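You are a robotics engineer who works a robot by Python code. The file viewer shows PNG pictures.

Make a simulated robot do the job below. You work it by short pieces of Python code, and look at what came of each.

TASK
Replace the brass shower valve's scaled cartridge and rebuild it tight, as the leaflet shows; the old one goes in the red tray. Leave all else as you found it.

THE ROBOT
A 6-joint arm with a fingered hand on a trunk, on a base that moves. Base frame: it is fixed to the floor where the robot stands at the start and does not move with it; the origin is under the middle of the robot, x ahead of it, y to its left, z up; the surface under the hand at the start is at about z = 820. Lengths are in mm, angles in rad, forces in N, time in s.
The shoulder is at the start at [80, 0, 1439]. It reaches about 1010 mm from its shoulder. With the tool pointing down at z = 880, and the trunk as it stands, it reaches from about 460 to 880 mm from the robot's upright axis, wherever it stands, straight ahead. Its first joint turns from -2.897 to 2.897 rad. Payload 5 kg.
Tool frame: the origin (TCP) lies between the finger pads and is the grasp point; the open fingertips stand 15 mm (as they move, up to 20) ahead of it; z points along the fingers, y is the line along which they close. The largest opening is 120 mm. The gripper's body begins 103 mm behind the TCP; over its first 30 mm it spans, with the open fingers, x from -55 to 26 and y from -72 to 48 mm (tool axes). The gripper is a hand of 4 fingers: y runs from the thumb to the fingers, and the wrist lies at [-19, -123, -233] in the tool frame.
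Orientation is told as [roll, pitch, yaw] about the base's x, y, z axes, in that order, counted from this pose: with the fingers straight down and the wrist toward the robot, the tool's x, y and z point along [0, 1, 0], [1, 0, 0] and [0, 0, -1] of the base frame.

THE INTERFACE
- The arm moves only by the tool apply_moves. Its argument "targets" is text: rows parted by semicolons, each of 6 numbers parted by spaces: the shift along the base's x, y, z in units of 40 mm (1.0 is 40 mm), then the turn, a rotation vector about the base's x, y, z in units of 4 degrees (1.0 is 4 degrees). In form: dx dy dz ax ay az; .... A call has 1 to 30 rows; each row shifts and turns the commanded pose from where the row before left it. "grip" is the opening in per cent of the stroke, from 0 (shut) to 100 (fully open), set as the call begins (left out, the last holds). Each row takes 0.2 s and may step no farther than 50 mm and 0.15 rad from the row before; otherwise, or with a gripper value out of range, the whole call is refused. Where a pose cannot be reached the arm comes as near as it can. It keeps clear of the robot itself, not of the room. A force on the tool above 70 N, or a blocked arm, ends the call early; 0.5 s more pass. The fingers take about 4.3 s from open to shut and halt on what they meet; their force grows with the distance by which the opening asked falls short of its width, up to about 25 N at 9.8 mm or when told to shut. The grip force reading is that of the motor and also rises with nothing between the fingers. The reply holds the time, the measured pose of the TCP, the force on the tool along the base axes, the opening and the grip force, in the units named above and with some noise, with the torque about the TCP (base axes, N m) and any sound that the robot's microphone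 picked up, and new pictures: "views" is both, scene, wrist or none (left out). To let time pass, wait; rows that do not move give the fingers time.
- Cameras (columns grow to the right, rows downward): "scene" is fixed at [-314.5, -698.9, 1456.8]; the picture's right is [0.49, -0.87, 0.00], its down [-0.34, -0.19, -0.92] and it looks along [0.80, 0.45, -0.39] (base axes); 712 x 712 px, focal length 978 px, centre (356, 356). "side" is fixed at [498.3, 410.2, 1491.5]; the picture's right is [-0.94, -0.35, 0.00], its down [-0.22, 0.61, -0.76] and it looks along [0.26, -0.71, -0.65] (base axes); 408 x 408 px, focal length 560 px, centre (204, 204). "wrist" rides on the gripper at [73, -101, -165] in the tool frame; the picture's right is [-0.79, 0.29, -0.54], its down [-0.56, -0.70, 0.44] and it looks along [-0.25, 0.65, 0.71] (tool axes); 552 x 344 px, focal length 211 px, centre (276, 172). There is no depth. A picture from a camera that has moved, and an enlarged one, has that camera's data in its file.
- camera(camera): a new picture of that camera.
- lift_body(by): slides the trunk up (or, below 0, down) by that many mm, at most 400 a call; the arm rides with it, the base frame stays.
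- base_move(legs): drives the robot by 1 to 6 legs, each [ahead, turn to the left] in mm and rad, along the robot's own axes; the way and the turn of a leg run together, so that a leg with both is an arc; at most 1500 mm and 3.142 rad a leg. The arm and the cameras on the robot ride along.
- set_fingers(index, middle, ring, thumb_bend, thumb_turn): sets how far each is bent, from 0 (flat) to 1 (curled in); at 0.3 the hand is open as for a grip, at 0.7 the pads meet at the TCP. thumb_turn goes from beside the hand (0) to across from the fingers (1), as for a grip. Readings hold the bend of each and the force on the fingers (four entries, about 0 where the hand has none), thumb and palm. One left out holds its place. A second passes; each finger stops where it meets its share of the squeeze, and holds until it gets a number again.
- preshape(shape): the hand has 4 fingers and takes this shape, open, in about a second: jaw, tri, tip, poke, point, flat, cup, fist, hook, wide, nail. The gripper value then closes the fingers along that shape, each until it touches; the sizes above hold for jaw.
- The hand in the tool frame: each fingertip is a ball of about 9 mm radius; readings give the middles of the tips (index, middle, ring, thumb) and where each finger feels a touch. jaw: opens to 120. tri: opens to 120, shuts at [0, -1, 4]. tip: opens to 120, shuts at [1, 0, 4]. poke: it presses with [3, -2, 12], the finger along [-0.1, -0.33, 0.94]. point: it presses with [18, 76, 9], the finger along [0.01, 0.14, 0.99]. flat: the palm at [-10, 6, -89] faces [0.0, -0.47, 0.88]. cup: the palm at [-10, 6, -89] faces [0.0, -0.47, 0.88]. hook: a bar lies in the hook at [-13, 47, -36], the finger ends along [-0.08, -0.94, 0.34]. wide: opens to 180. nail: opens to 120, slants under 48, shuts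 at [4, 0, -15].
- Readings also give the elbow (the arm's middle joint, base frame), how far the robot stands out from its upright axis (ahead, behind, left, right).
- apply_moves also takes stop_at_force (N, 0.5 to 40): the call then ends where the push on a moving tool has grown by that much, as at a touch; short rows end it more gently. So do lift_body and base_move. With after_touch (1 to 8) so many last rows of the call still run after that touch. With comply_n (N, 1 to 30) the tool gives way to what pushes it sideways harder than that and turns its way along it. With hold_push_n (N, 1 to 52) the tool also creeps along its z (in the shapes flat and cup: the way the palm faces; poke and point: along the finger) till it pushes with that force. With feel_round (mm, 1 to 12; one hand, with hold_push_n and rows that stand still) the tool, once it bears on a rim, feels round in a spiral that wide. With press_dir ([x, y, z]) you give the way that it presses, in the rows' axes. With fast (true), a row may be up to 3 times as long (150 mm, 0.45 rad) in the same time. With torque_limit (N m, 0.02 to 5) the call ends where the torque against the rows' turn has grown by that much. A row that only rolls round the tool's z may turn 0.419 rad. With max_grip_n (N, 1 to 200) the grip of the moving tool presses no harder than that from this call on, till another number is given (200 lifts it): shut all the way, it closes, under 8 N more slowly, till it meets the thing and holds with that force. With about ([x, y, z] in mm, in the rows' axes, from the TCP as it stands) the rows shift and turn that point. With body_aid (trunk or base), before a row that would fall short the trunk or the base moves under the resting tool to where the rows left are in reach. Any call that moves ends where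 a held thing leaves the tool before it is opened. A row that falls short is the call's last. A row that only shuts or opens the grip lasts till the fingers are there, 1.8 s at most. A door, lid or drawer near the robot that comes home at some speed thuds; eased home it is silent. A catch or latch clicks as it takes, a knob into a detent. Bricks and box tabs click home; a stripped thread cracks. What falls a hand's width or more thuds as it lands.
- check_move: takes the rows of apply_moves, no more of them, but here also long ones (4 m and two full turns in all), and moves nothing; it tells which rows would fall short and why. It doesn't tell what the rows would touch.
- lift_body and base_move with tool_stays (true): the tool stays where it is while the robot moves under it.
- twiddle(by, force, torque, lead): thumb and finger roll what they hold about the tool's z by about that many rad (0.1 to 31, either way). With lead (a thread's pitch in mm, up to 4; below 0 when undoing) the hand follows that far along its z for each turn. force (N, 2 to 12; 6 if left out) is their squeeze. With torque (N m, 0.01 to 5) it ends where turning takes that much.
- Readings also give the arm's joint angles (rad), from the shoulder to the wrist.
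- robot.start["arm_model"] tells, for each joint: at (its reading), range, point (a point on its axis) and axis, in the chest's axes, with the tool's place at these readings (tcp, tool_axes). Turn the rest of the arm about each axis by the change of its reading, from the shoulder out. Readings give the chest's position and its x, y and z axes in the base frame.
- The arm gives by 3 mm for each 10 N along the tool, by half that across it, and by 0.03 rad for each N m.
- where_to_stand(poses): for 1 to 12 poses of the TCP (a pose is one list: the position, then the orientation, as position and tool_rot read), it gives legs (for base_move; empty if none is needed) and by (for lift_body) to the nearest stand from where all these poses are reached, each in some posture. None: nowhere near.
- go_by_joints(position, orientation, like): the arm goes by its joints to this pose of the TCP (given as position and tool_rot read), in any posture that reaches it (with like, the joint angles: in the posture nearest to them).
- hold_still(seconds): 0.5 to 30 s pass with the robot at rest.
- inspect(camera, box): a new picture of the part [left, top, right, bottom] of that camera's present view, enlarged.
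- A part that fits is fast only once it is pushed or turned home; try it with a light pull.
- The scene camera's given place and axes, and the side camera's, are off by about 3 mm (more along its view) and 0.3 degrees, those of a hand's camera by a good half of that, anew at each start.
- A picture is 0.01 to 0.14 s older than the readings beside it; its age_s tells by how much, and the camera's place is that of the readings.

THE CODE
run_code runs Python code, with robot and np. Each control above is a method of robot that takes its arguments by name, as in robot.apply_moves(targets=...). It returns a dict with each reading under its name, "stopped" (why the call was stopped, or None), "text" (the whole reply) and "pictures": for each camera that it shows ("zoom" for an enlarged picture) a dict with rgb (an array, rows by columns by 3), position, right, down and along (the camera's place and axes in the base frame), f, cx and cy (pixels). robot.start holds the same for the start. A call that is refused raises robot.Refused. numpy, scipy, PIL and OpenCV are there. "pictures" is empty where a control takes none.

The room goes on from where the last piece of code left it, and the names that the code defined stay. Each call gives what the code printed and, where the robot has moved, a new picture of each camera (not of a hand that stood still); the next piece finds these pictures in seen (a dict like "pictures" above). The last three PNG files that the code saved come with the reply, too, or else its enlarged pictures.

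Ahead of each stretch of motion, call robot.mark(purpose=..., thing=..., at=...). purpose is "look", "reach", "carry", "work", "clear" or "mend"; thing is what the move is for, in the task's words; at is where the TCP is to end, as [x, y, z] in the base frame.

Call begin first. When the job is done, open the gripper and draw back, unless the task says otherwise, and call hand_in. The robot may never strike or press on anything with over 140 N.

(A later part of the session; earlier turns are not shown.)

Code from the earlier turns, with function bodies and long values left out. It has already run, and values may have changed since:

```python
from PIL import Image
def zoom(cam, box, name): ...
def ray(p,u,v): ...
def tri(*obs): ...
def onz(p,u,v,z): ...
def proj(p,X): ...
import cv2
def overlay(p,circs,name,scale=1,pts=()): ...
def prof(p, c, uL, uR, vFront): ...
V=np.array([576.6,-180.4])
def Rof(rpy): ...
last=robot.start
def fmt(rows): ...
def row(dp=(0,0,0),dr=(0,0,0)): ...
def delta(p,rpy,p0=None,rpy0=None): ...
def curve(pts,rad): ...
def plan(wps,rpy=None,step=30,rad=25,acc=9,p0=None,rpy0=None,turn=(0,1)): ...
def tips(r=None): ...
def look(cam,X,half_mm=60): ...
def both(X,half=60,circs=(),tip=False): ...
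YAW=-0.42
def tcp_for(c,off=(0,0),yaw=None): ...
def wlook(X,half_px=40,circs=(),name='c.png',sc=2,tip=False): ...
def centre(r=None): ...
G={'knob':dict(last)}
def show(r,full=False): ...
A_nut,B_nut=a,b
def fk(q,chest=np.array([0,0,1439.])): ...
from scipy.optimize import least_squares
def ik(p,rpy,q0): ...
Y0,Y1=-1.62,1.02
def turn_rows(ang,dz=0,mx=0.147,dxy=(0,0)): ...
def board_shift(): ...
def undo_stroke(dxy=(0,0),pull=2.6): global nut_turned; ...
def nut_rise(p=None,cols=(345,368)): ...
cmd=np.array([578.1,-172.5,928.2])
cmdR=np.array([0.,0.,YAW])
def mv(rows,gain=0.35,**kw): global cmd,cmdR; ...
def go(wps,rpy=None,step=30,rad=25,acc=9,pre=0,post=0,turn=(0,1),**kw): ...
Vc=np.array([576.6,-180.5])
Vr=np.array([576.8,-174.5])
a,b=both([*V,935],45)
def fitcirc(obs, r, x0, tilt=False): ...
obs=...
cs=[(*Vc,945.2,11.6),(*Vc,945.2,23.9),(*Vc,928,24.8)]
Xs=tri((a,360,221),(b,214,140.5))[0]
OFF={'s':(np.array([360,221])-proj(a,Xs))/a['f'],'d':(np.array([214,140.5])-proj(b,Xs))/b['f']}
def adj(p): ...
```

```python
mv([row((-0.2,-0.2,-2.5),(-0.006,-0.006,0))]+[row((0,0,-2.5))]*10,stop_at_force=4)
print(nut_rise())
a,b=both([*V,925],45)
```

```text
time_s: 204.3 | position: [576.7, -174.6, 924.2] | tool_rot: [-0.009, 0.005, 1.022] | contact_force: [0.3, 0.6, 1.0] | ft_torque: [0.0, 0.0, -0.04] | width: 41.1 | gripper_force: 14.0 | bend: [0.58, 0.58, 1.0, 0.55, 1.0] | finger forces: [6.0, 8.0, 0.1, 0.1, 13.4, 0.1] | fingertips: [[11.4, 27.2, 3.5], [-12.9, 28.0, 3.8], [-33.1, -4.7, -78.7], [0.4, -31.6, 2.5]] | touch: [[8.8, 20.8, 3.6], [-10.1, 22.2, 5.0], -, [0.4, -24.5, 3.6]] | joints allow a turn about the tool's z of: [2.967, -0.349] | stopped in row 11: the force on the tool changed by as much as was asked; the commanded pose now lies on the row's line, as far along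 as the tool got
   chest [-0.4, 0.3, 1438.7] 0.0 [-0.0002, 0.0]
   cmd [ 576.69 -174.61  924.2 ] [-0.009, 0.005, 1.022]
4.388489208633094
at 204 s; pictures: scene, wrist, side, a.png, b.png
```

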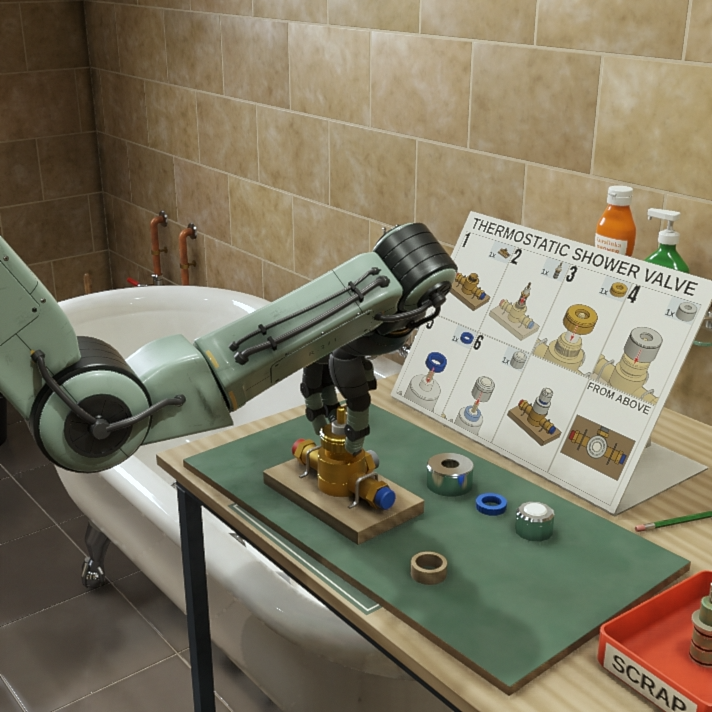

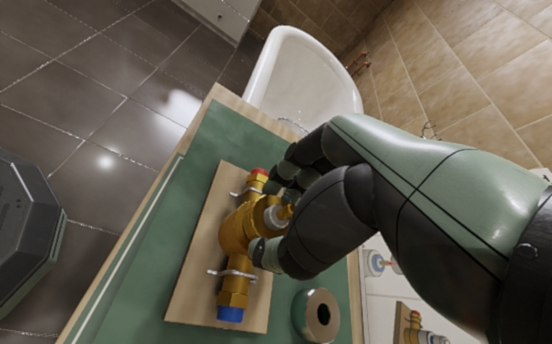

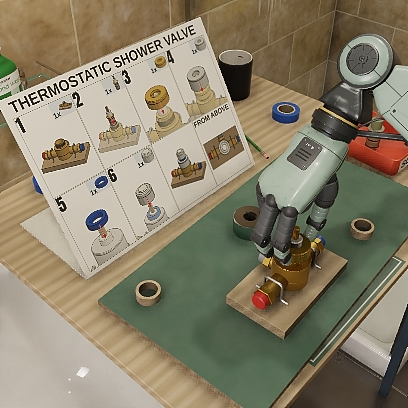

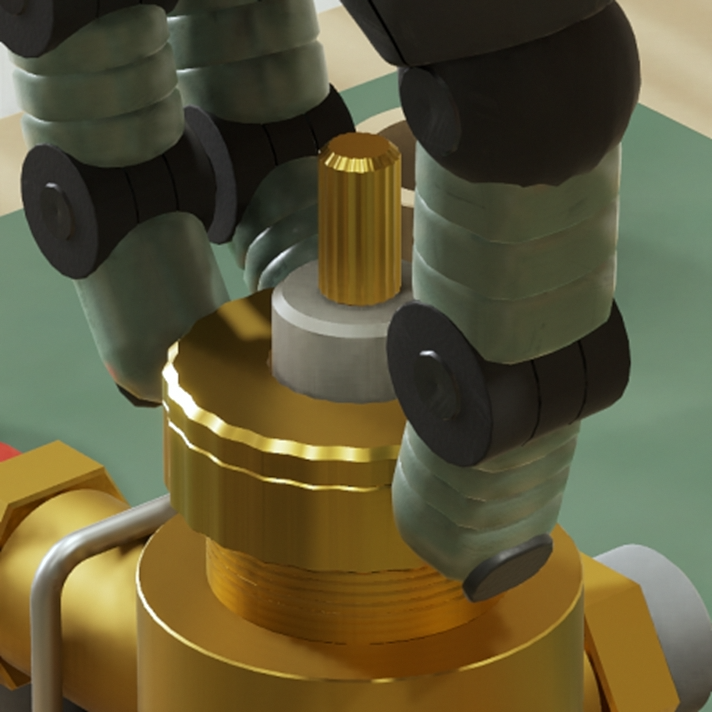

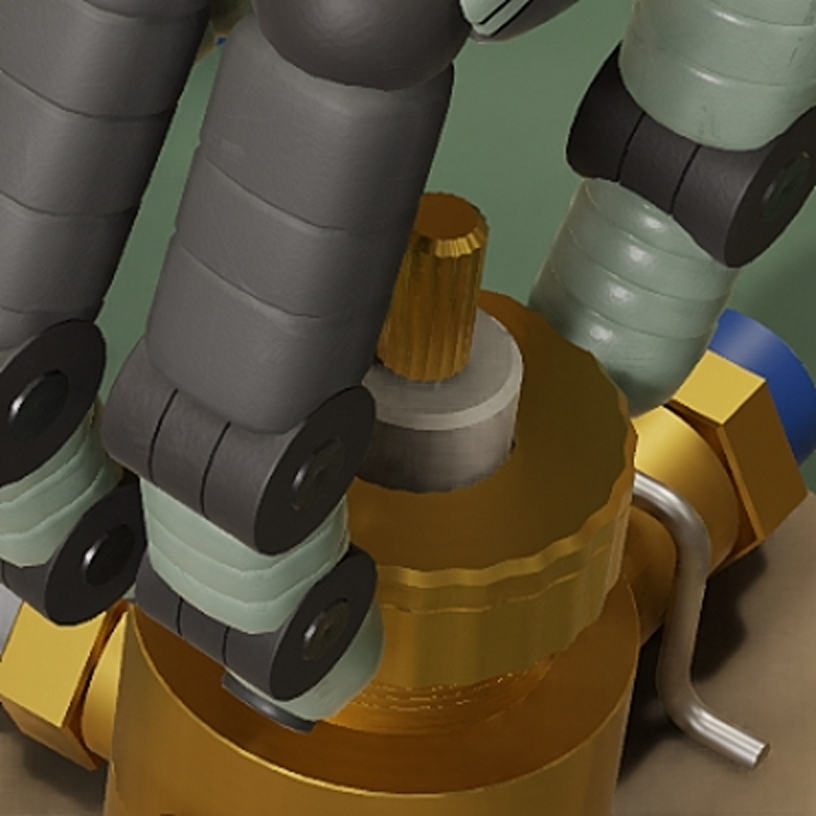

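```python
robot.mark(purpose='work',thing='brass retaining nut: screw it on',at=[*Vr,916])
mv([row((0,0,-1.5),(0.006,0.004,0))]+turn_rows(Y0-cmdR[2],-0.8),torque_limit=0.3)
done=Y1-Y0
def nut_bottom(p=None):
    p=p or look('scene',[*V,925],45);return p
a,b=both([*V,925],45);print(nut_rise(a))
```

```text
time_s: 208.7 | position: [577.8, -175.6, 922.3] | tool_rot: [-0.003, -0.002, -1.624] | contact_force: [2.6, -1.6, 2.0] | ft_torque: [-0.02, 0.01, 0.07] | width: 40.7 | gripper_force: 13.8 | bend: [0.57, 0.57, 1.0, 0.56, 1.0] | finger forces: [7.4, 7.0, 0.0, 0.1, 11.6, 0.0] | fingertips: [[12.9, 29.1, 4.5], [-11.8, 28.7, 6.0], [-33.1, -4.7, -78.7], [0.6, -31.0, 2.7]] | touch: [[9.1, 22.8, 4.8], [-9.9, 22.8, 5.1], -, [0.6, -24.9, 3.3]] | joints allow a turn about the tool's z of: [0.349, -2.967]
   chest [0.1, -0.2, 1438.6] 0.0 [0.0001, -0.0003]
   cmd [ 576.94 -174.87  921.83] [-0.003, 0.001, -1.621]
3.8129496402877696
at 209 s; pictures: scene, wrist, side, a.png, b.png
```

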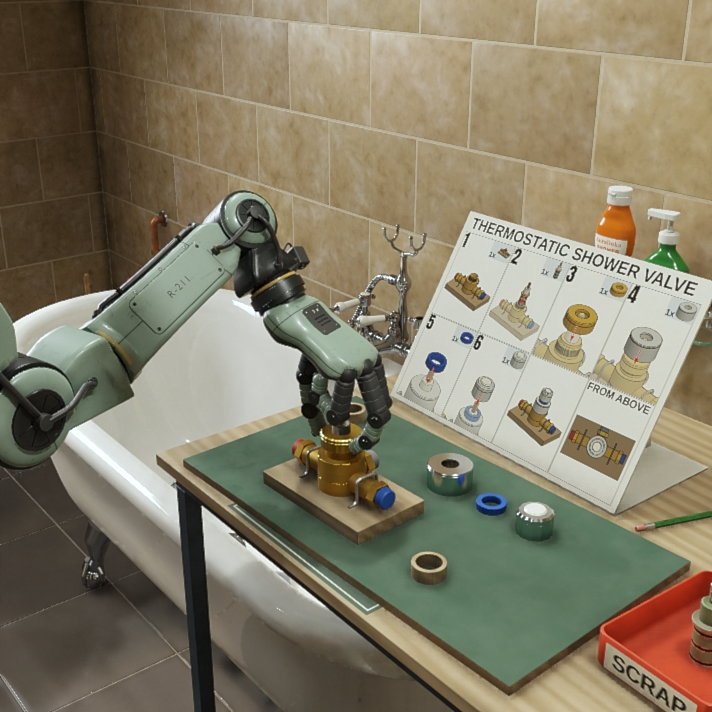

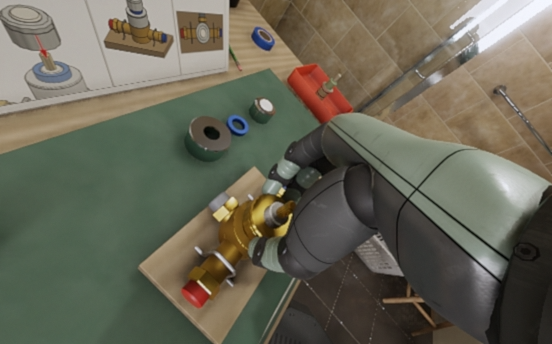

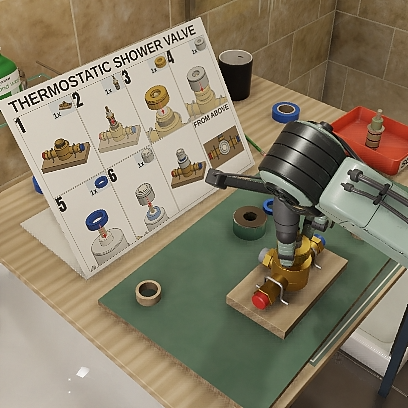

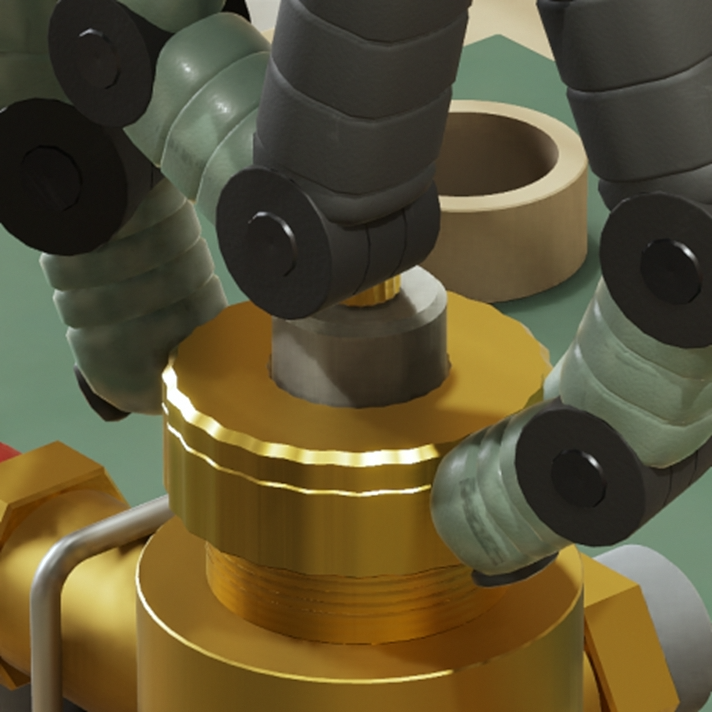

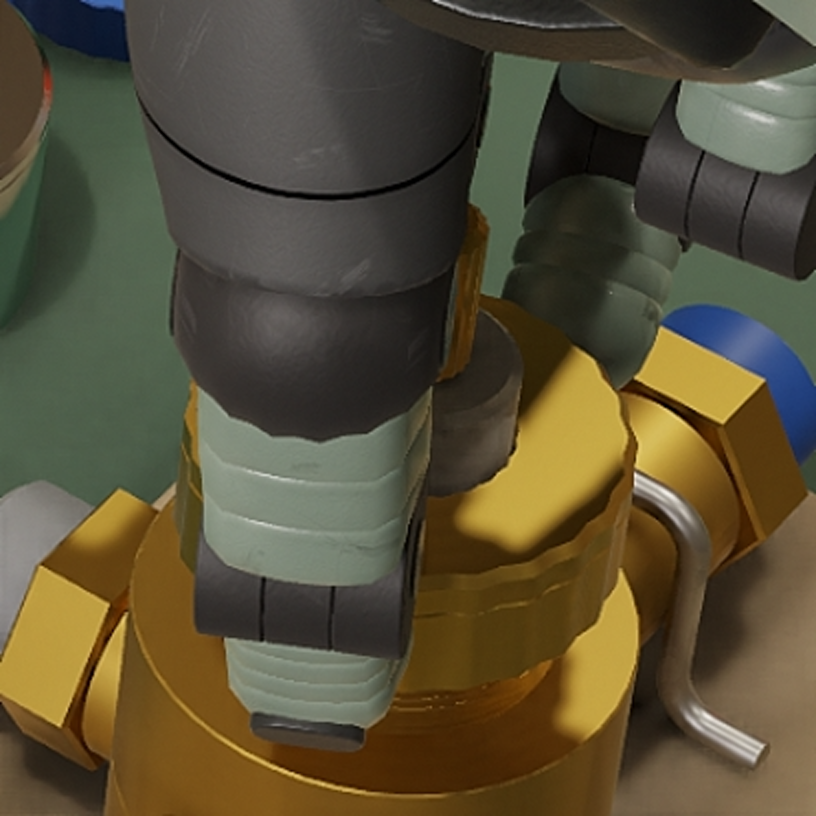

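```python
def nut_h(p=None):
    # the nut's bright front line against its first, tight place
    def line(p):
        im=p['rgb'][:,330:400].astype(float).mean(1);s=im[:,1]/(im[:,0]+1)
        g=np.convolve(s,[1,1,1,0,-1,-1,-1],'same');return 560+np.argmin(g[560:625])
    p=p or look('scene',[*V,925],45);return (line(A_nut)-line(p))/6.95
def back_stroke(to=Y1):
    zg=915.3+max(0,4.5-done*1.5/6.283)
    d3=np.r_[np.clip(Vr-cmd[:2],-1,1),zg-cmd[2]]
    mv([row()]+[row(d3,(0,0,0.1))]+turn_rows(to-cmdR[2]-0.1,0,0.28),grip=50,gain=0.25)
def do_stroke():
    global done
    back_stroke()
    if last['stopped']: return
    y=last['tool_rot'][2]
    mv([row()]+turn_rows(Y0-cmdR[2],-0.8),grip=0,max_grip_n=14,torque_limit=0.3,gain=0.15)
    done+=y-last['tool_rot'][2]
print(nut_h())
for k in range(3):
    do_stroke();h_=nut_h();print('done',done,'height',h_)
    if last['stopped'] or abs(h_-(4.9-done*1.5/6.283))>0.6 or np.linalg.norm(last['contact_force'])>8: break
board_shift()
a,b=both([*V,925],45)
```

```text
4.316546762589928
time_s: 213.5 | position: [577.4, -174.6, 917.2] | tool_rot: [-0.008, -0.005, 1.02] | contact_force: [-1.0, -1.5, -0.7] | ft_torque: [0.02, -0.02, 0.05] | width: 60.4 | gripper_force: 0.1 | bend: [0.5, 0.5, 0.95, 0.5, 1.0] | finger forces: [0.0, 0.0, 0.0, 0.1, 0.1, 0.0] | fingertips: [[11.2, 38.6, 4.7], [-11.6, 39.6, 4.6], [-33.1, -8.2, -65.9], [0.0, -41.0, 3.4]] | joints allow a turn about the tool's z of: [2.967, -0.349]
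   chest [0.7, 0.0, 1438.8] 0.0 [0.0004, -0.0001]
   cmd [ 576.95 -174.53  918.68] [-0.004, -0.001, 1.02]
time_s: 218.8 | position: [576.8, -175.1, 916.5] | tool_rot: [0.002, -0.001, -1.621] | contact_force: [1.4, -2.0, -0.4] | ft_torque: [-0.07, 0.02, 0.03] | width: 41.6 | gripper_force: 14.4 | bend: [0.57, 0.56, 1.0, 0.55, 1.0] | finger forces: [6.6, 7.4, 0.0, 0.0, 11.9, 0.0] | fingertips: [[11.7, 28.2, 4.1], [-10.7, 29.2, 4.9], [-32.6, -5.0, -78.0], [0.9, -31.2, 3.3]] | touch: [[8.4, 23.3, 4.6], [-8.8, 22.6, 4.4], -, [0.0, -23.6, 4.1]] | joints allow a turn about the tool's z of: [0.349, -2.967]
   chest [1.7, -0.8, 1438.5] -0.0001 [0.0008, -0.0005]
   cmd [ 576.93 -174.57  917.67] [-0.002, -0.001, -1.62]
done 5.281000000000001 height 3.597122302158273
time_s: 222.9 | position: [577.3, -175.5, 918.4] | tool_rot: [-0.006, -0.001, 1.021] | contact_force: [-0.5, 0.4, -0.4] | ft_torque: [-0.02, -0.03, 0.0] | width: 60.2 | gripper_force: 0.2 | bend: [0.5, 0.5, 0.95, 0.5, 1.0] | finger forces: [0.0, 0.1, 0.0, 0.1, 0.0, 0.1] | fingertips: [[11.0, 39.1, 4.7], [-11.7, 39.7, 5.0], [-32.3, -7.8, -66.1], [-0.3, -39.9, 2.9]] | joints allow a turn about the tool's z of: [2.967, -0.349]
   chest [0.1, -0.7, 1438.8] 0.0 [0.0002, -0.0001]
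   cmd [ 576.92 -174.75  918.5 ] [-0.003, -0.001, 1.02]
time_s: 228.2 | position: [577.4, -175.3, 918.6] | tool_rot: [0.008, -0.001, -1.62] | contact_force: [4.2, -2.9, 0.2] | ft_torque: [-0.02, -0.02, 0.06] | width: 38.9 | gripper_force: 13.9 | bend: [0.57, 0.57, 1.0, 0.56, 1.0] | finger forces: [7.9, 7.1, 0.0, 0.0, 12.5, 0.0] | fingertips: [[12.2, 27.7, 5.0], [-11.0, 29.5, 4.9], [-33.4, -5.6, -78.0], [-0.8, -31.8, 4.0]] | touch: [[9.3, 21.6, 4.9], [-9.1, 23.5, 5.6], -, [-1.3, -24.8, 4.1]] | joints allow a turn about the tool's z of: [0.349, -2.967]
   chest [1.7, -0.5, 1438.1] -0.0001 [0.0011, -0.0005]
   cmd [ 576.9  -174.77  917.84] [-0.0, -0.001, -1.62]
done 7.922000000000001 height 2.8776978417266186
time_s: 232.8 | position: [575.6, -173.6, 919.3] | tool_rot: [-0.002, -0.001, 1.026] | contact_force: [1.1, -0.4, -0.7] | ft_torque: [0.01, 0.0, -0.04] | width: 60.0 | gripper_force: 0.0 | bend: [0.5, 0.5, 0.95, 0.5, 1.0] | finger forces: [0.0, 0.1, 0.0, 0.1, 0.1, 0.0] | fingertips: [[9.6, 38.3, 4.9], [-11.3, 39.2, 4.7], [-32.9, -8.8, -65.2], [-1.5, -41.1, 3.3]] | joints allow a turn about the tool's z of: [2.967, -0.349]
   chest [0.3, 0.8, 1439.0] 0.0 [0.0001, 0.0]
   cmd [ 576.5  -174.28  918.26] [-0.001, -0.001, 1.022]
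time_s: 238.1 | position: [577.4, -176.0, 919.5] | tool_rot: [-0.001, -0.006, -1.624] | contact_force: [2.3, -4.2, -0.4] | ft_torque: [0.02, 0.0, 0.03] | width: 39.2 | gripper_force: 14.0 | bend: [0.57, 0.57, 1.0, 0.56, 1.0] | finger forces: [7.7, 8.4, 0.0, 0.0, 11.8, 0.0] | fingertips: [[11.3, 29.6, 5.7], [-11.6, 28.7, 5.0], [-32.3, -4.8, -76.7], [1.7, -30.6, 4.3]] | touch: [[8.6, 22.5, 4.8], [-9.5, 23.0, 5.0], -, [0.5, -24.3, 3.7]] | joints allow a turn about the tool's z of: [0.349, -2.967]
   chest [1.4, -0.1, 1437.3] 0.0 [0.0006, -0.0005]
   cmd [ 576.58 -174.44  917.76] [-0.001, -0.002, -1.621]
done 10.572000000000001 height 2.158273381294964
board shift mm [-0.29 -0.05 -0.32  0.05 -0.18  0.27]
at 238 s; pictures: scene, wrist, side, a.png, b.png
```

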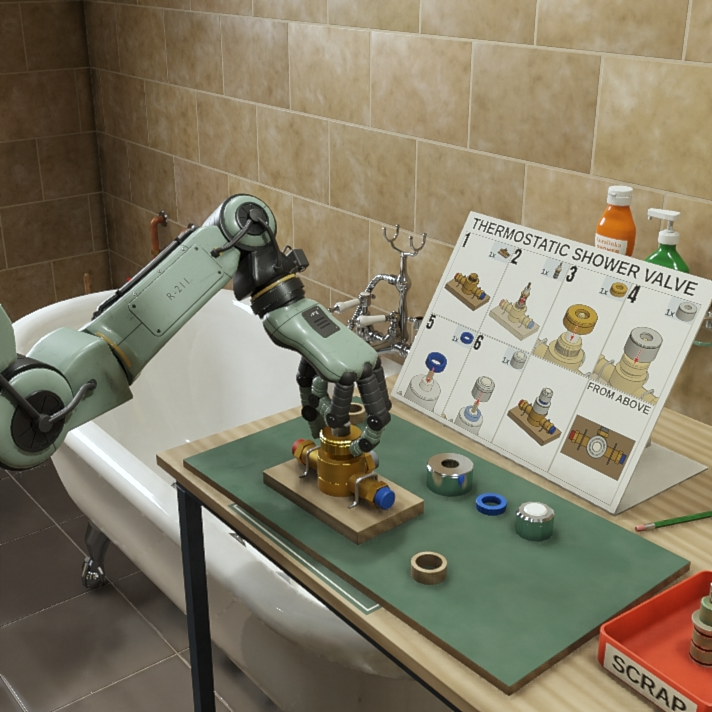

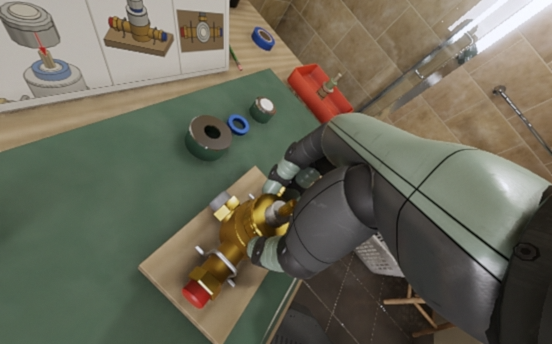

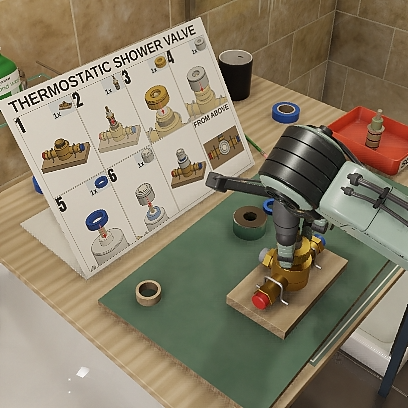

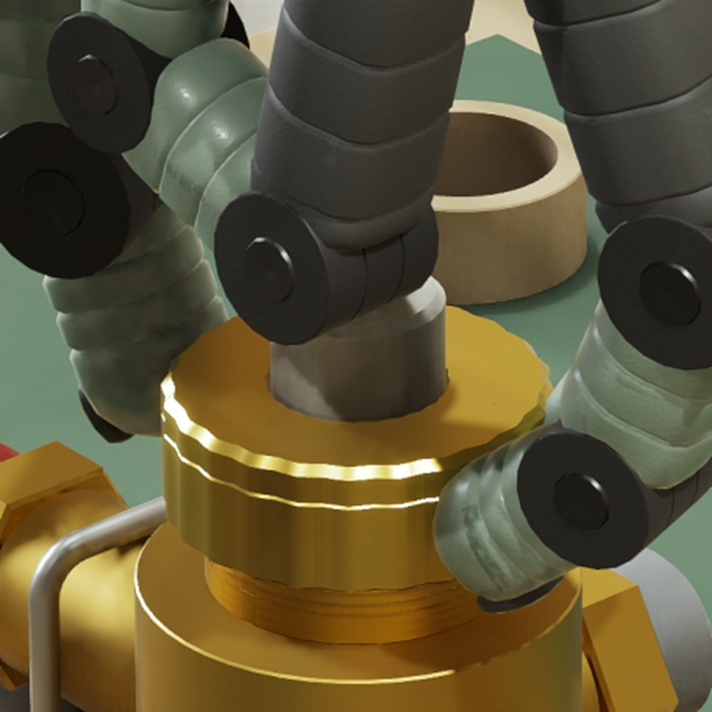

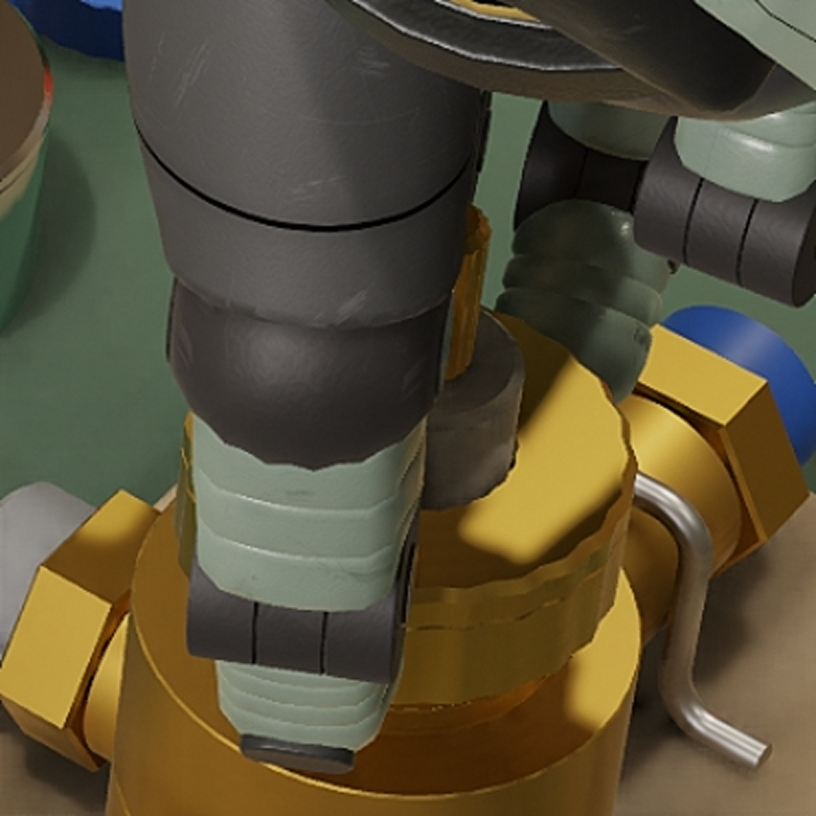

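```python
Vr=np.array([577.4,-175.1]);cmd[2]+=0.8
t=robot.check_move(targets=fmt([row((0,0,-2),(0,0,-0.15))]+[row((0,0,0),(0,0,2.99/10))]*10))['text'];print(t)
if t.startswith('every row'): Y0,Y1=-1.77,1.22
for k in range(2):
    do_stroke();h_=nut_h();print('done',done,'height',h_)
    if last['stopped'] or np.linalg.norm(last['contact_force'])>8: break
board_shift()
a,b=both([*V,925],45)
```

```text
every row is in reach
fingertips at the last pose, as now bent (base frame): [[576.0, -143.0, 912.0], [596.0, -150.0, 912.0], [605.0, -190.0, 994.0], [563.0, -202.0, 913.0]]
time_s: 243.0 | position: [576.4, -175.4, 917.8] | tool_rot: [-0.003, -0.001, 1.023] | contact_force: [-0.7, -0.1, 0.0] | ft_torque: [-0.01, 0.03, 0.03] | width: 59.7 | gripper_force: 0.1 | bend: [0.5, 0.5, 0.95, 0.51, 1.0] | finger forces: [0.1, 0.0, 0.0, 0.0, 0.0, 0.0] | fingertips: [[11.0, 39.3, 4.3], [-12.6, 38.6, 4.8], [-33.1, -7.7, -65.9], [-0.3, -40.4, 3.4]] | joints allow a turn about the tool's z of: [2.967, -0.349]
   chest [-0.7, -0.8, 1438.4] 0.0 [0.0, 0.0]
   cmd [ 577.15 -175.18  917.41] [-0.001, -0.002, 1.021]
time_s: 248.4 | position: [576.9, -175.4, 917.1] | tool_rot: [-0.001, -0.001, -1.776] | contact_force: [0.5, -2.6, -0.4] | ft_torque: [-0.02, 0.02, 0.04] | width: 36.9 | gripper_force: 13.5 | bend: [0.57, 0.57, 1.0, 0.57, 1.0] | finger forces: [9.0, 6.9, 0.0, 0.1, 12.7, 0.1] | fingertips: [[10.0, 28.2, 5.0], [-10.8, 29.0, 4.7], [-34.4, -5.4, -76.8], [0.8, -31.8, 4.3]] | touch: [[9.4, 21.7, 5.7], [-9.1, 23.8, 4.4], -, [0.4, -23.9, 4.2]] | joints allow a turn about the tool's z of: [0.175, -3.142]
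   chest [0.6, -1.6, 1438.3] 0.0 [0.0005, -0.0005]
   cmd [ 577.11 -175.15  916.68] [-0.001, -0.002, -1.772]
done 13.371 height 1.5827338129496402
time_s: 252.5 | position: [576.9, -173.8, 919.2] | tool_rot: [-0.005, -0.001, 1.022] | contact_force: [-1.0, 0.5, -0.5] | ft_torque: [0.01, 0.0, -0.01] | width: 60.4 | gripper_force: 0.0 | bend: [0.5, 0.5, 0.95, 0.48, 1.0] | finger forces: [0.0, 0.0, 0.0, 0.1, 0.0, 0.0] | fingertips: [[11.2, 38.9, 5.1], [-11.5, 39.2, 4.6], [-32.9, -8.2, -65.6], [0.5, -40.7, 2.7]] | joints allow a turn about the tool's z of: [2.967, -0.349]
   chest [-0.0, 0.0, 1439.1] 0.0 [0.0001, 0.0]
   cmd [ 577.27 -174.78  917.26] [-0.002, -0.002, 1.021]
time_s: 258.4 | position: [575.9, -176.3, 917.3] | tool_rot: [-0.003, -0.005, -1.775] | contact_force: [-2.6, -1.2, 0.6] | ft_torque: [0.02, 0.07, 0.01] | width: 40.6 | gripper_force: 13.3 | bend: [0.58, 0.58, 1.0, 0.55, 1.0] | finger forces: [7.9, 6.4, 0.0, 0.1, 12.1, 0.0] | fingertips: [[12.3, 27.2, 5.2], [-12.0, 27.3, 5.1], [-33.4, -5.0, -77.7], [1.3, -33.0, 2.7]] | touch: [[9.4, 21.8, 4.7], [-8.9, 20.5, 5.4], -, [-0.3, -24.8, 2.8]] | joints allow a turn about the tool's z of: [0.175, -3.142]
   chest [0.7, -1.3, 1439.4] 0.0 [0.0001, -0.0007]
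   cmd [ 577.13 -175.    916.58] [-0.003, -0.003, -1.772]
done 16.168 height 0.8633093525179856
board shift mm [-0.37 -0.05 -0.37  0.03 -0.13  0.31]
at 258 s; pictures: scene, wrist, side, a.png, b.png
```

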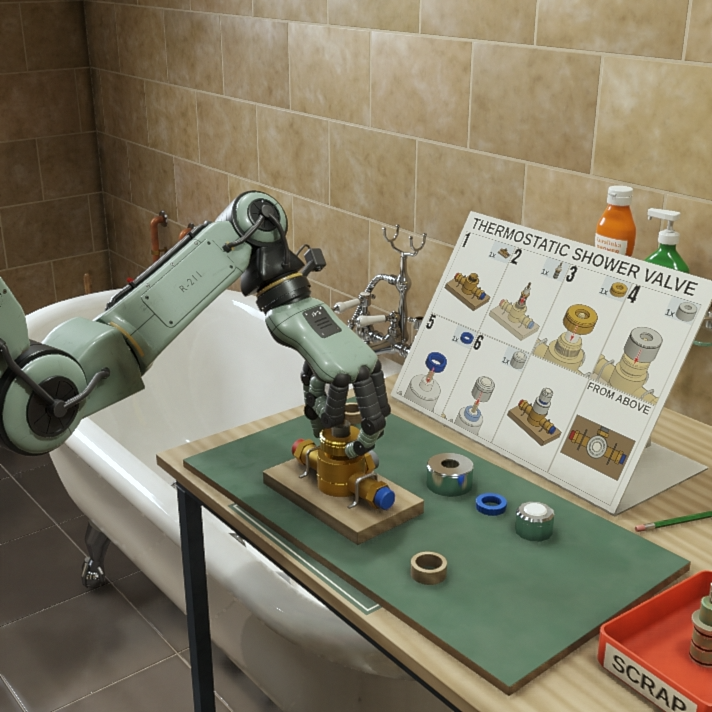

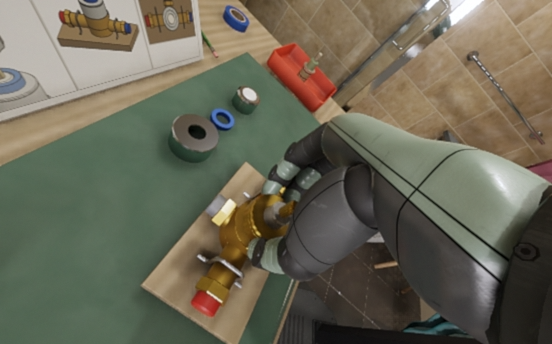

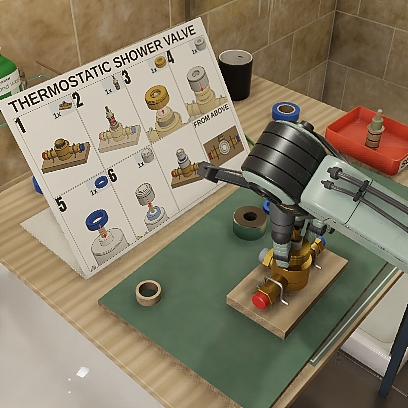

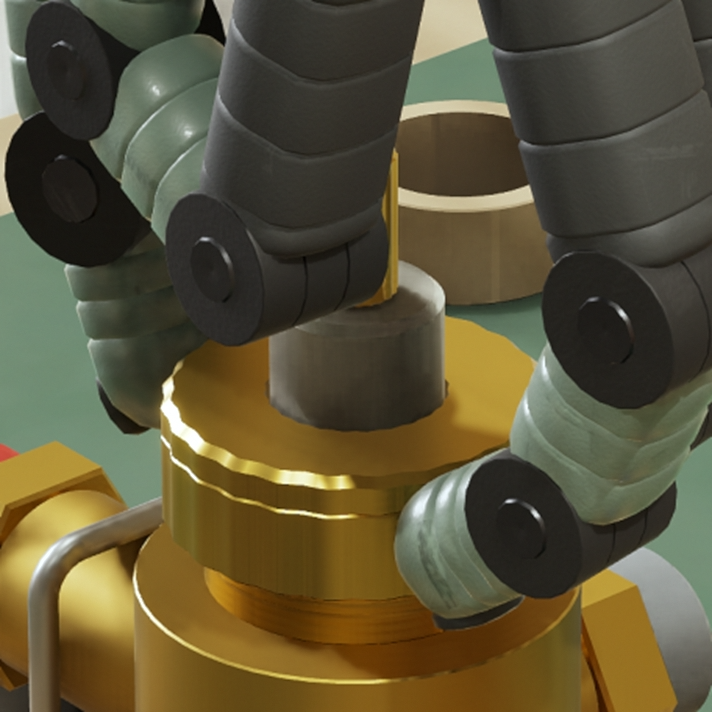

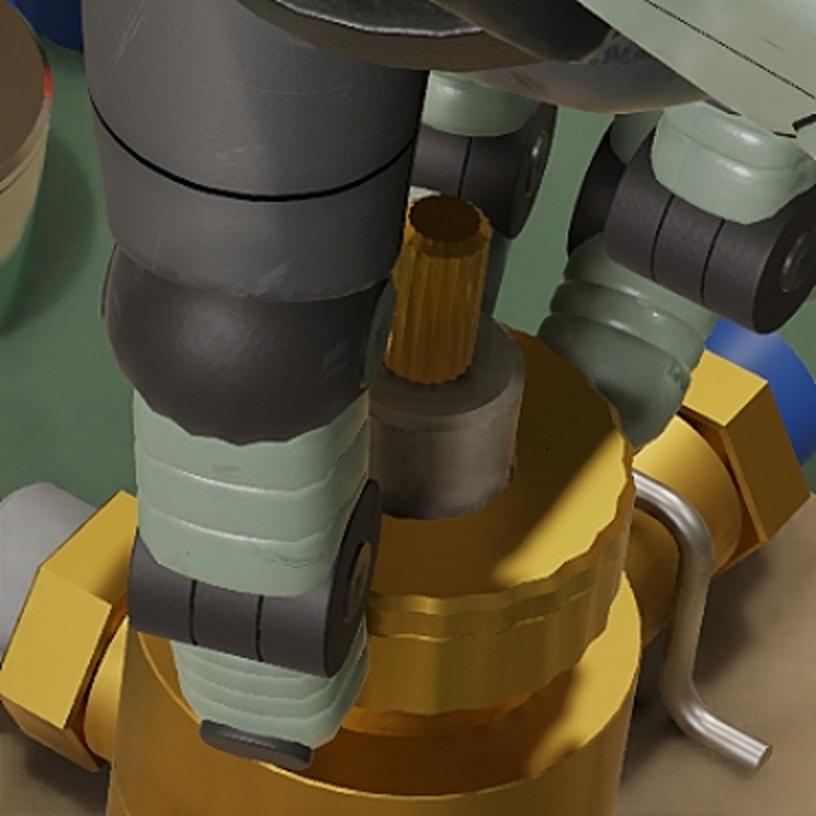

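```python
Vr=np.array([576.9,-175.1])
back_stroke(1.22)
robot.mark(purpose='work',thing='brass retaining nut: tighten it',at=[*Vr,915.5])
y=last['tool_rot'][2]
rows=[row()]+[row((0,0,-0.03),(0,0,-0.07))]+[row((0,0,-0.045),(0,0,-0.145))]*14+[row((0,0,-0.02),(0,0,-0.081))]*11
mv(rows,grip=0,max_grip_n=25,torque_limit=0.45,gain=0.15)
done+=y-last['tool_rot'][2];print(done,nut_h())
board_shift()
a,b=both([*V,925],45)
```

```text
time_s: 262.7 | position: [578.1, -174.7, 917.9] | tool_rot: [-0.003, -0.002, 1.22] | contact_force: [0.5, -1.2, -0.2] | ft_torque: [-0.01, 0.01, 0.02] | width: 60.3 | gripper_force: 0.0 | bend: [0.5, 0.5, 0.95, 0.5, 1.0] | finger forces: [0.0, 0.0, 0.0, 0.0, 0.0, 0.0] | fingertips: [[11.4, 39.0, 5.6], [-11.9, 39.2, 4.3], [-33.2, -9.1, -66.2], [-0.2, -40.3, 2.9]] | joints allow a turn about the tool's z of: [3.142, -0.175]
   chest [-0.4, 0.2, 1439.2] 0.0 [0.0, -0.0001]
   cmd [ 577.2  -175.    916.43] [-0.003, -0.002, 1.22]
time_s: 270.7 | position: [578.9, -176.3, 916.2] | tool_rot: [0.005, -0.003, -1.663] | contact_force: [0.7, -3.4, -0.9] | ft_torque: [-0.02, 0.0, 0.43] | width: 36.1 | gripper_force: 24.4 | bend: [0.59, 0.57, 1.0, 0.58, 1.0] | finger forces: [14.9, 12.5, 0.0, 0.0, 22.2, 0.0] | fingertips: [[11.9, 26.5, 5.1], [-11.0, 27.7, 5.5], [-32.7, -5.2, -77.7], [-0.3, -31.4, 2.7]] | touch: [[9.2, 21.1, 5.0], [-8.9, 22.2, 4.4], -, [-0.8, -25.1, 3.5]] | joints allow a turn about the tool's z of: [0.175, -3.142] | stopped in row 27: the torque grew by the amount asked; the commanded pose is now the measured one
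   chest [0.1, -0.3, 1439.2] 0.0002 [0.0004, -0.0005]
   cmd [ 577.46 -175.12  916.2 ] [0.005, -0.003, -1.663]
19.051 0.14388489208633093
board shift mm [-0.56 -0.03 -0.42  0.03 -0.13  0.36]
at 271 s; pictures: scene, wrist, side, a.png, b.png
```

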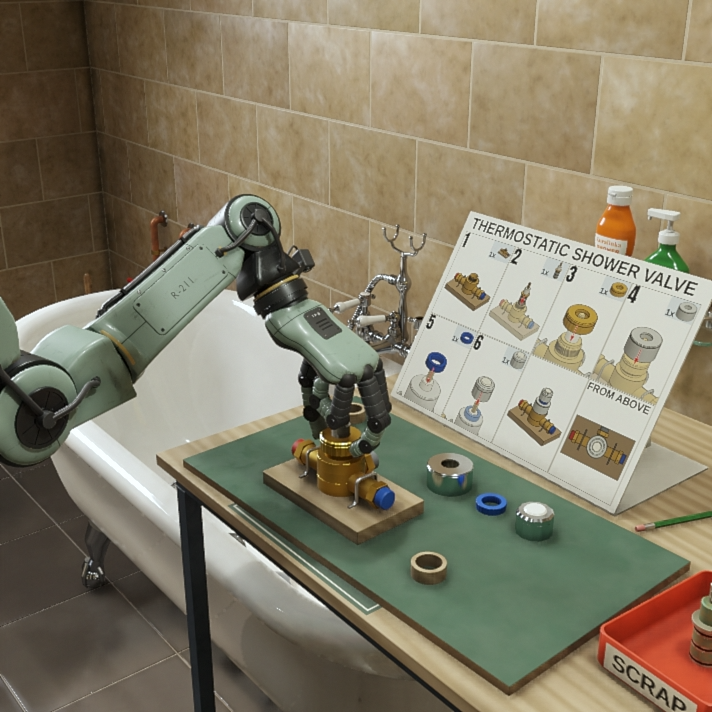

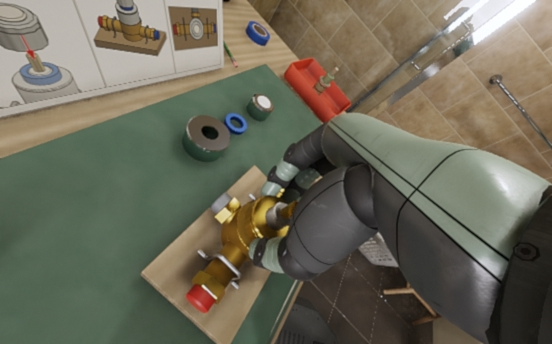

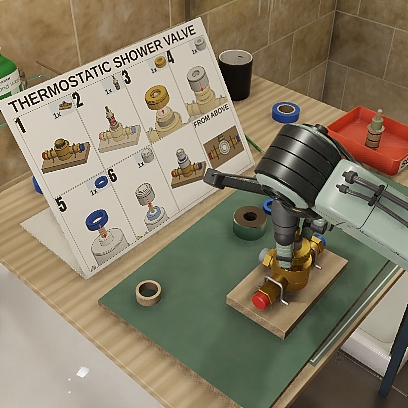

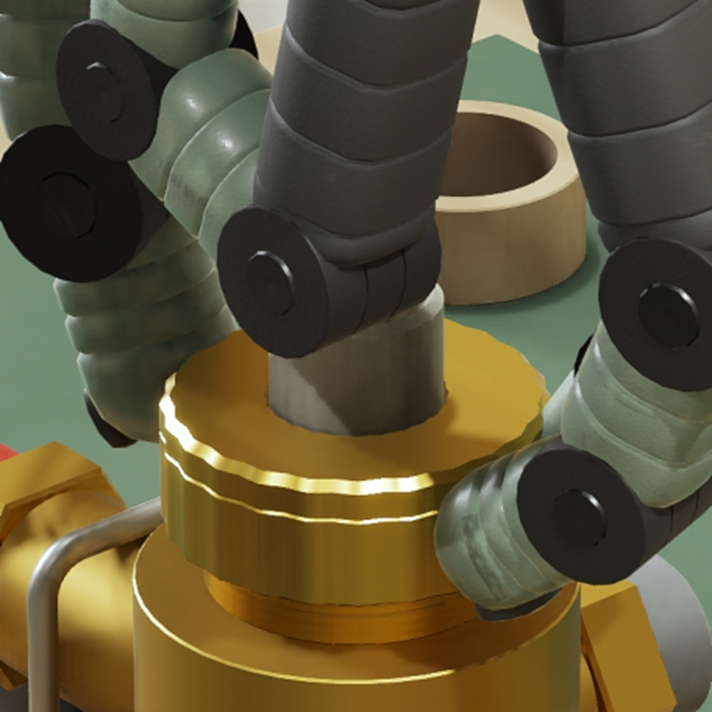

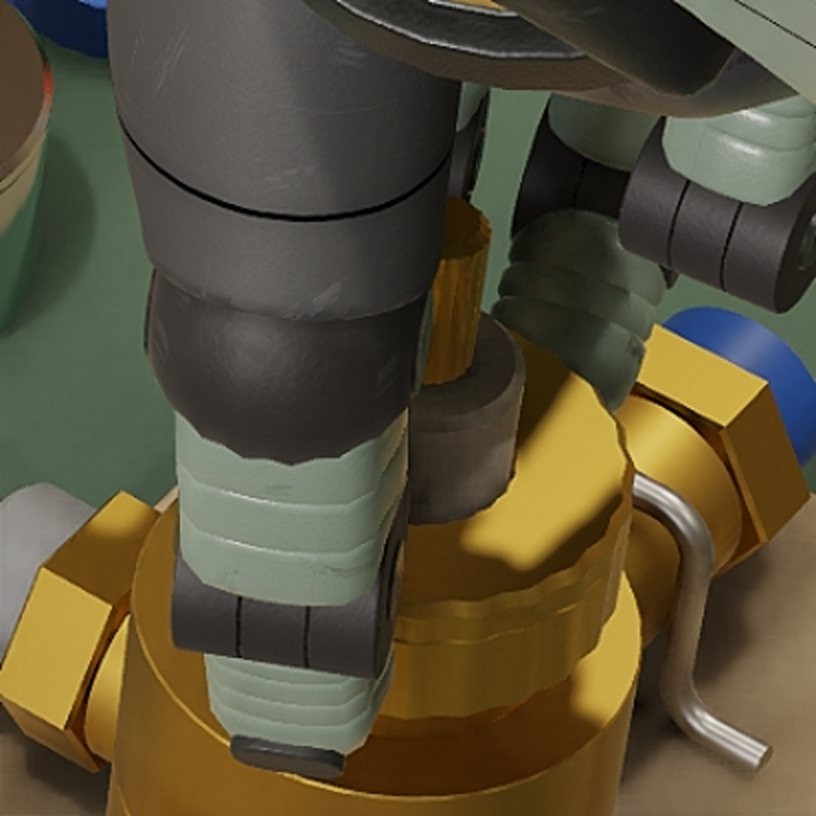

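```python
a_t0,b_t0=a,b
mv([row((0,-0.1,0),(0,0,-0.035))]*4,torque_limit=0.3,gain=0.15)
print(nut_h());board_shift()
a,b=both([*V,925],45)
crop=lambda p:cv2.resize(p['rgb'][380:640,140:470],None,fx=2,fy=2,interpolation=cv2.INTER_CUBIC)
Image.fromarray(np.vstack([crop(A_nut),crop(a_t0),crop(a)])).save('c.png')
```

```text
time_s: 272.3 | position: [579.6, -177.4, 918.6] | tool_rot: [0.011, 0.0, -1.755] | contact_force: [6.0, -3.8, 0.0] | ft_torque: [0.01, 0.01, 0.32] | width: 35.6 | gripper_force: 25.0 | bend: [0.6, 0.57, 1.0, 0.55, 1.0] | finger forces: [11.9, 12.7, 0.0, 0.0, 19.9, 0.1] | fingertips: [[11.9, 23.9, 4.9], [-11.8, 28.3, 5.1], [-32.7, -5.2, -77.7], [0.6, -31.3, 2.9]] | touch: [[7.7, 19.6, 5.1], [-10.1, 21.3, 5.1], -, [0.0, -25.3, 3.3]] | joints allow a turn about the tool's z of: [0.175, -3.142] | stopped in row 4: the torque grew by the amount asked; the commanded pose is now the measured one
   chest [-0.2, 0.2, 1439.2] 0.0 [0.0002, -0.0002]
   cmd [ 578.7  -176.83  918.6 ] [0.011, 0.0, -1.755]
0.14388489208633093
board shift mm [-0.58  0.   -0.45 -0.03 -0.09  0.44]
at 272 s; pictures: scene, wrist, side, a.png, b.png, c.png
```

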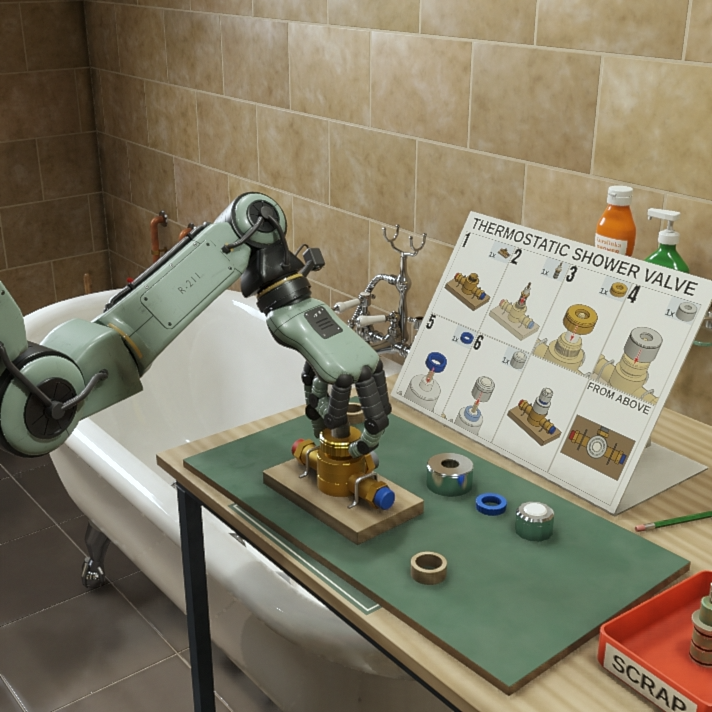

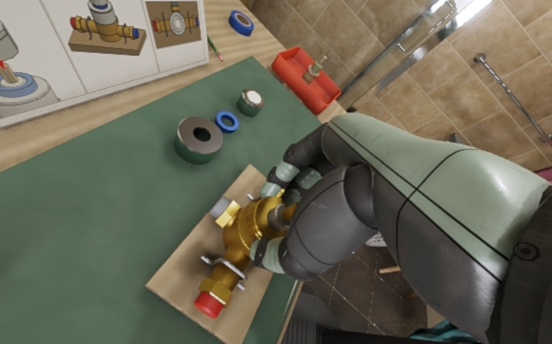

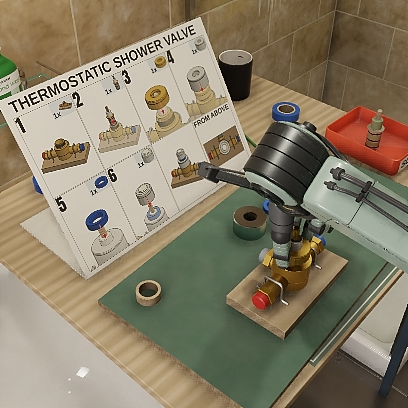

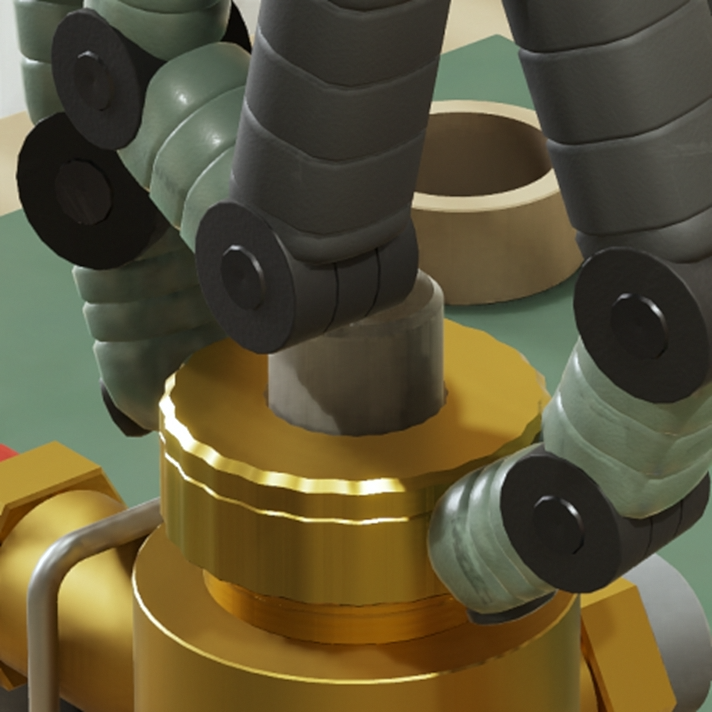

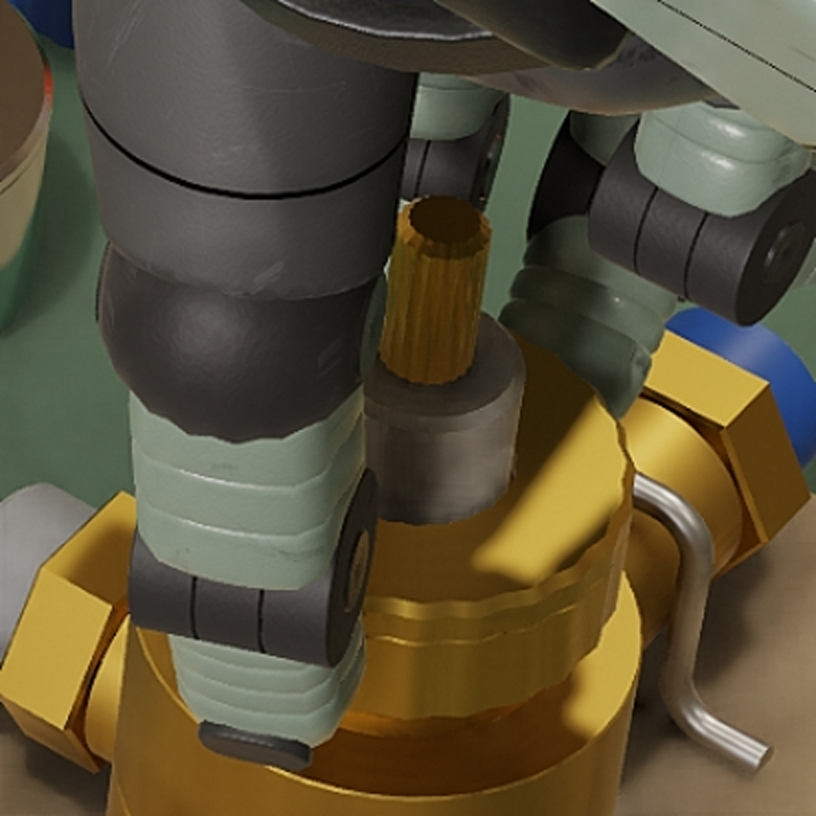

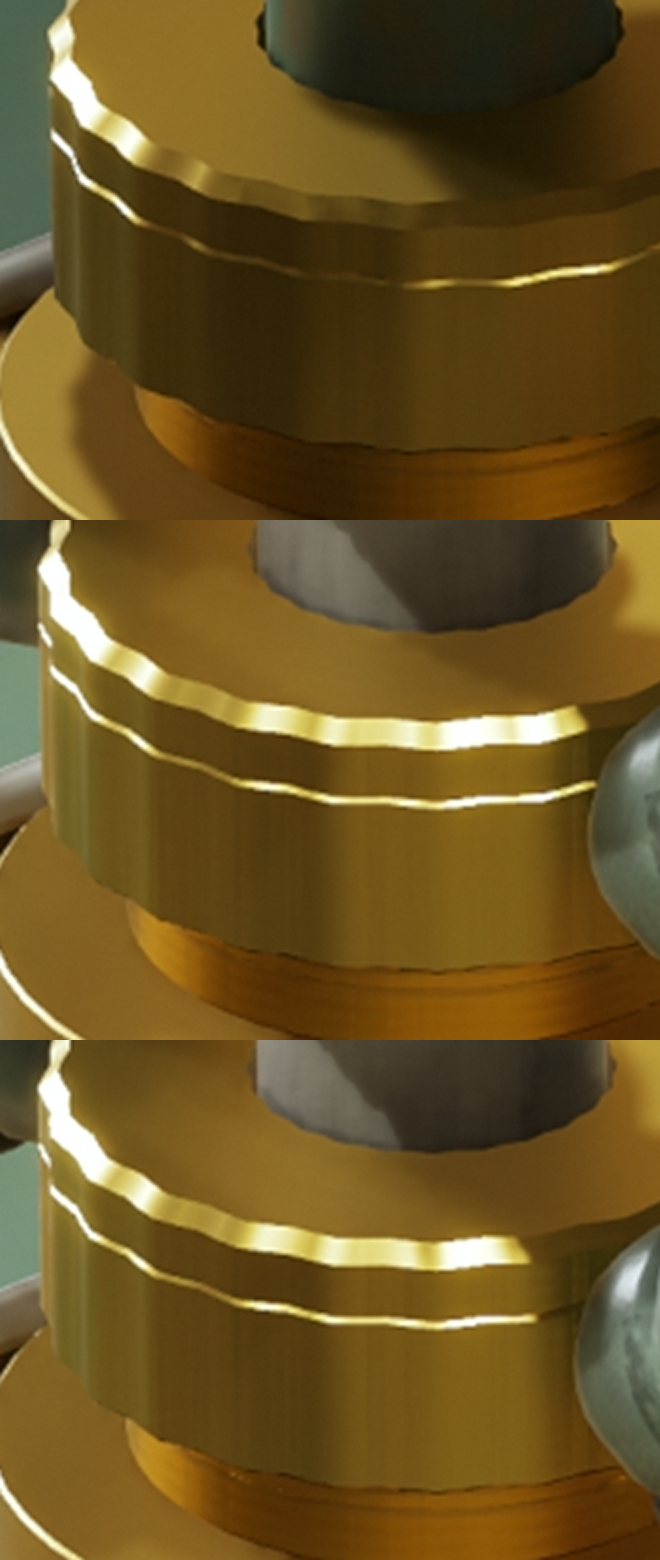

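```python
Vr=np.array([576.8,-174.4])
robot.mark(purpose='clear',thing='brass retaining nut',at=[*Vr,985])
mv([row((-1,1,0),(0,0,0.04)),row(),row(),row(),row()],grip=56,gain=0.6)
P=np.array([670.0,-276.2])
robot.mark(purpose='reach',thing='chrome sleeve',at=[*P,853.5])
go([[cmd[0],cmd[1],996],[*P,988],[*P,853.5]],[0,0,YAW],step=30,rad=[20,55],acc=7,grip=57,turn=(0.1,0.8),post=1)
a,b=both([P[0],P[1]-5,850],58)
A_n2=look('scene',[*V,925],45);B_n2=look('side',[*V,925],45)
Image.fromarray(np.hstack([A_n2['rgb'],cv2.resize(B_n2['rgb'],(712,712))])).save('c.png')
```

```text
time_s: 273.7 | position: [578.2, -175.7, 916.6] | tool_rot: [0.013, -0.003, -1.733] | contact_force: [0.6, 0.2, 0.1] | mean force: [2.51, -1.32, -0.33] | ft_torque: [0.03, -0.04, 0.0] | width: 65.7 | gripper_force: 0.0 | bend: [0.47, 0.47, 0.97, 0.49, 1.0] | finger forces: [0.0, 0.0, 0.1, 0.0, 0.1, 0.0] | fingertips: [[10.9, 43.1, 4.5], [-11.5, 43.2, 4.7], [-32.8, -6.4, -68.5], [-0.6, -43.9, 3.7]] | joints allow a turn about the tool's z of: [0.175, -3.142]
   chest [-0.4, 0.3, 1439.2] 0.0001 [0.0001, -0.0001]
   cmd [ 578.   -175.75  917.4 ] [0.012, -0.001, -1.72]
time_s: 277.6 | position: [671.3, -277.2, 853.5] | tool_rot: [-0.001, 0.004, -0.433] | contact_force: [-0.3, 0.1, -0.2] | ft_torque: [-0.02, 0.01, 0.0] | width: 66.9 | gripper_force: 0.2 | bend: [0.47, 0.47, 0.95, 0.48, 1.0] | finger forces: [0.0, 0.1, 0.0, 0.1, 0.1, 0.0] | fingertips: [[10.9, 43.1, 4.5], [-12.2, 43.4, 5.4], [-33.5, -7.6, -66.0], [-0.6, -43.9, 3.7]] | joints allow a turn about the tool's z of: [1.571, -1.396]
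   chest [-0.3, 0.2, 1439.2] 0.0 [0.0, -0.0001]
   cmd [ 670.26 -276.4   853.5 ] [-0.0, 0.001, -0.424]
at 278 s; pictures: scene, wrist, side, a.png, b.png, c.png
```

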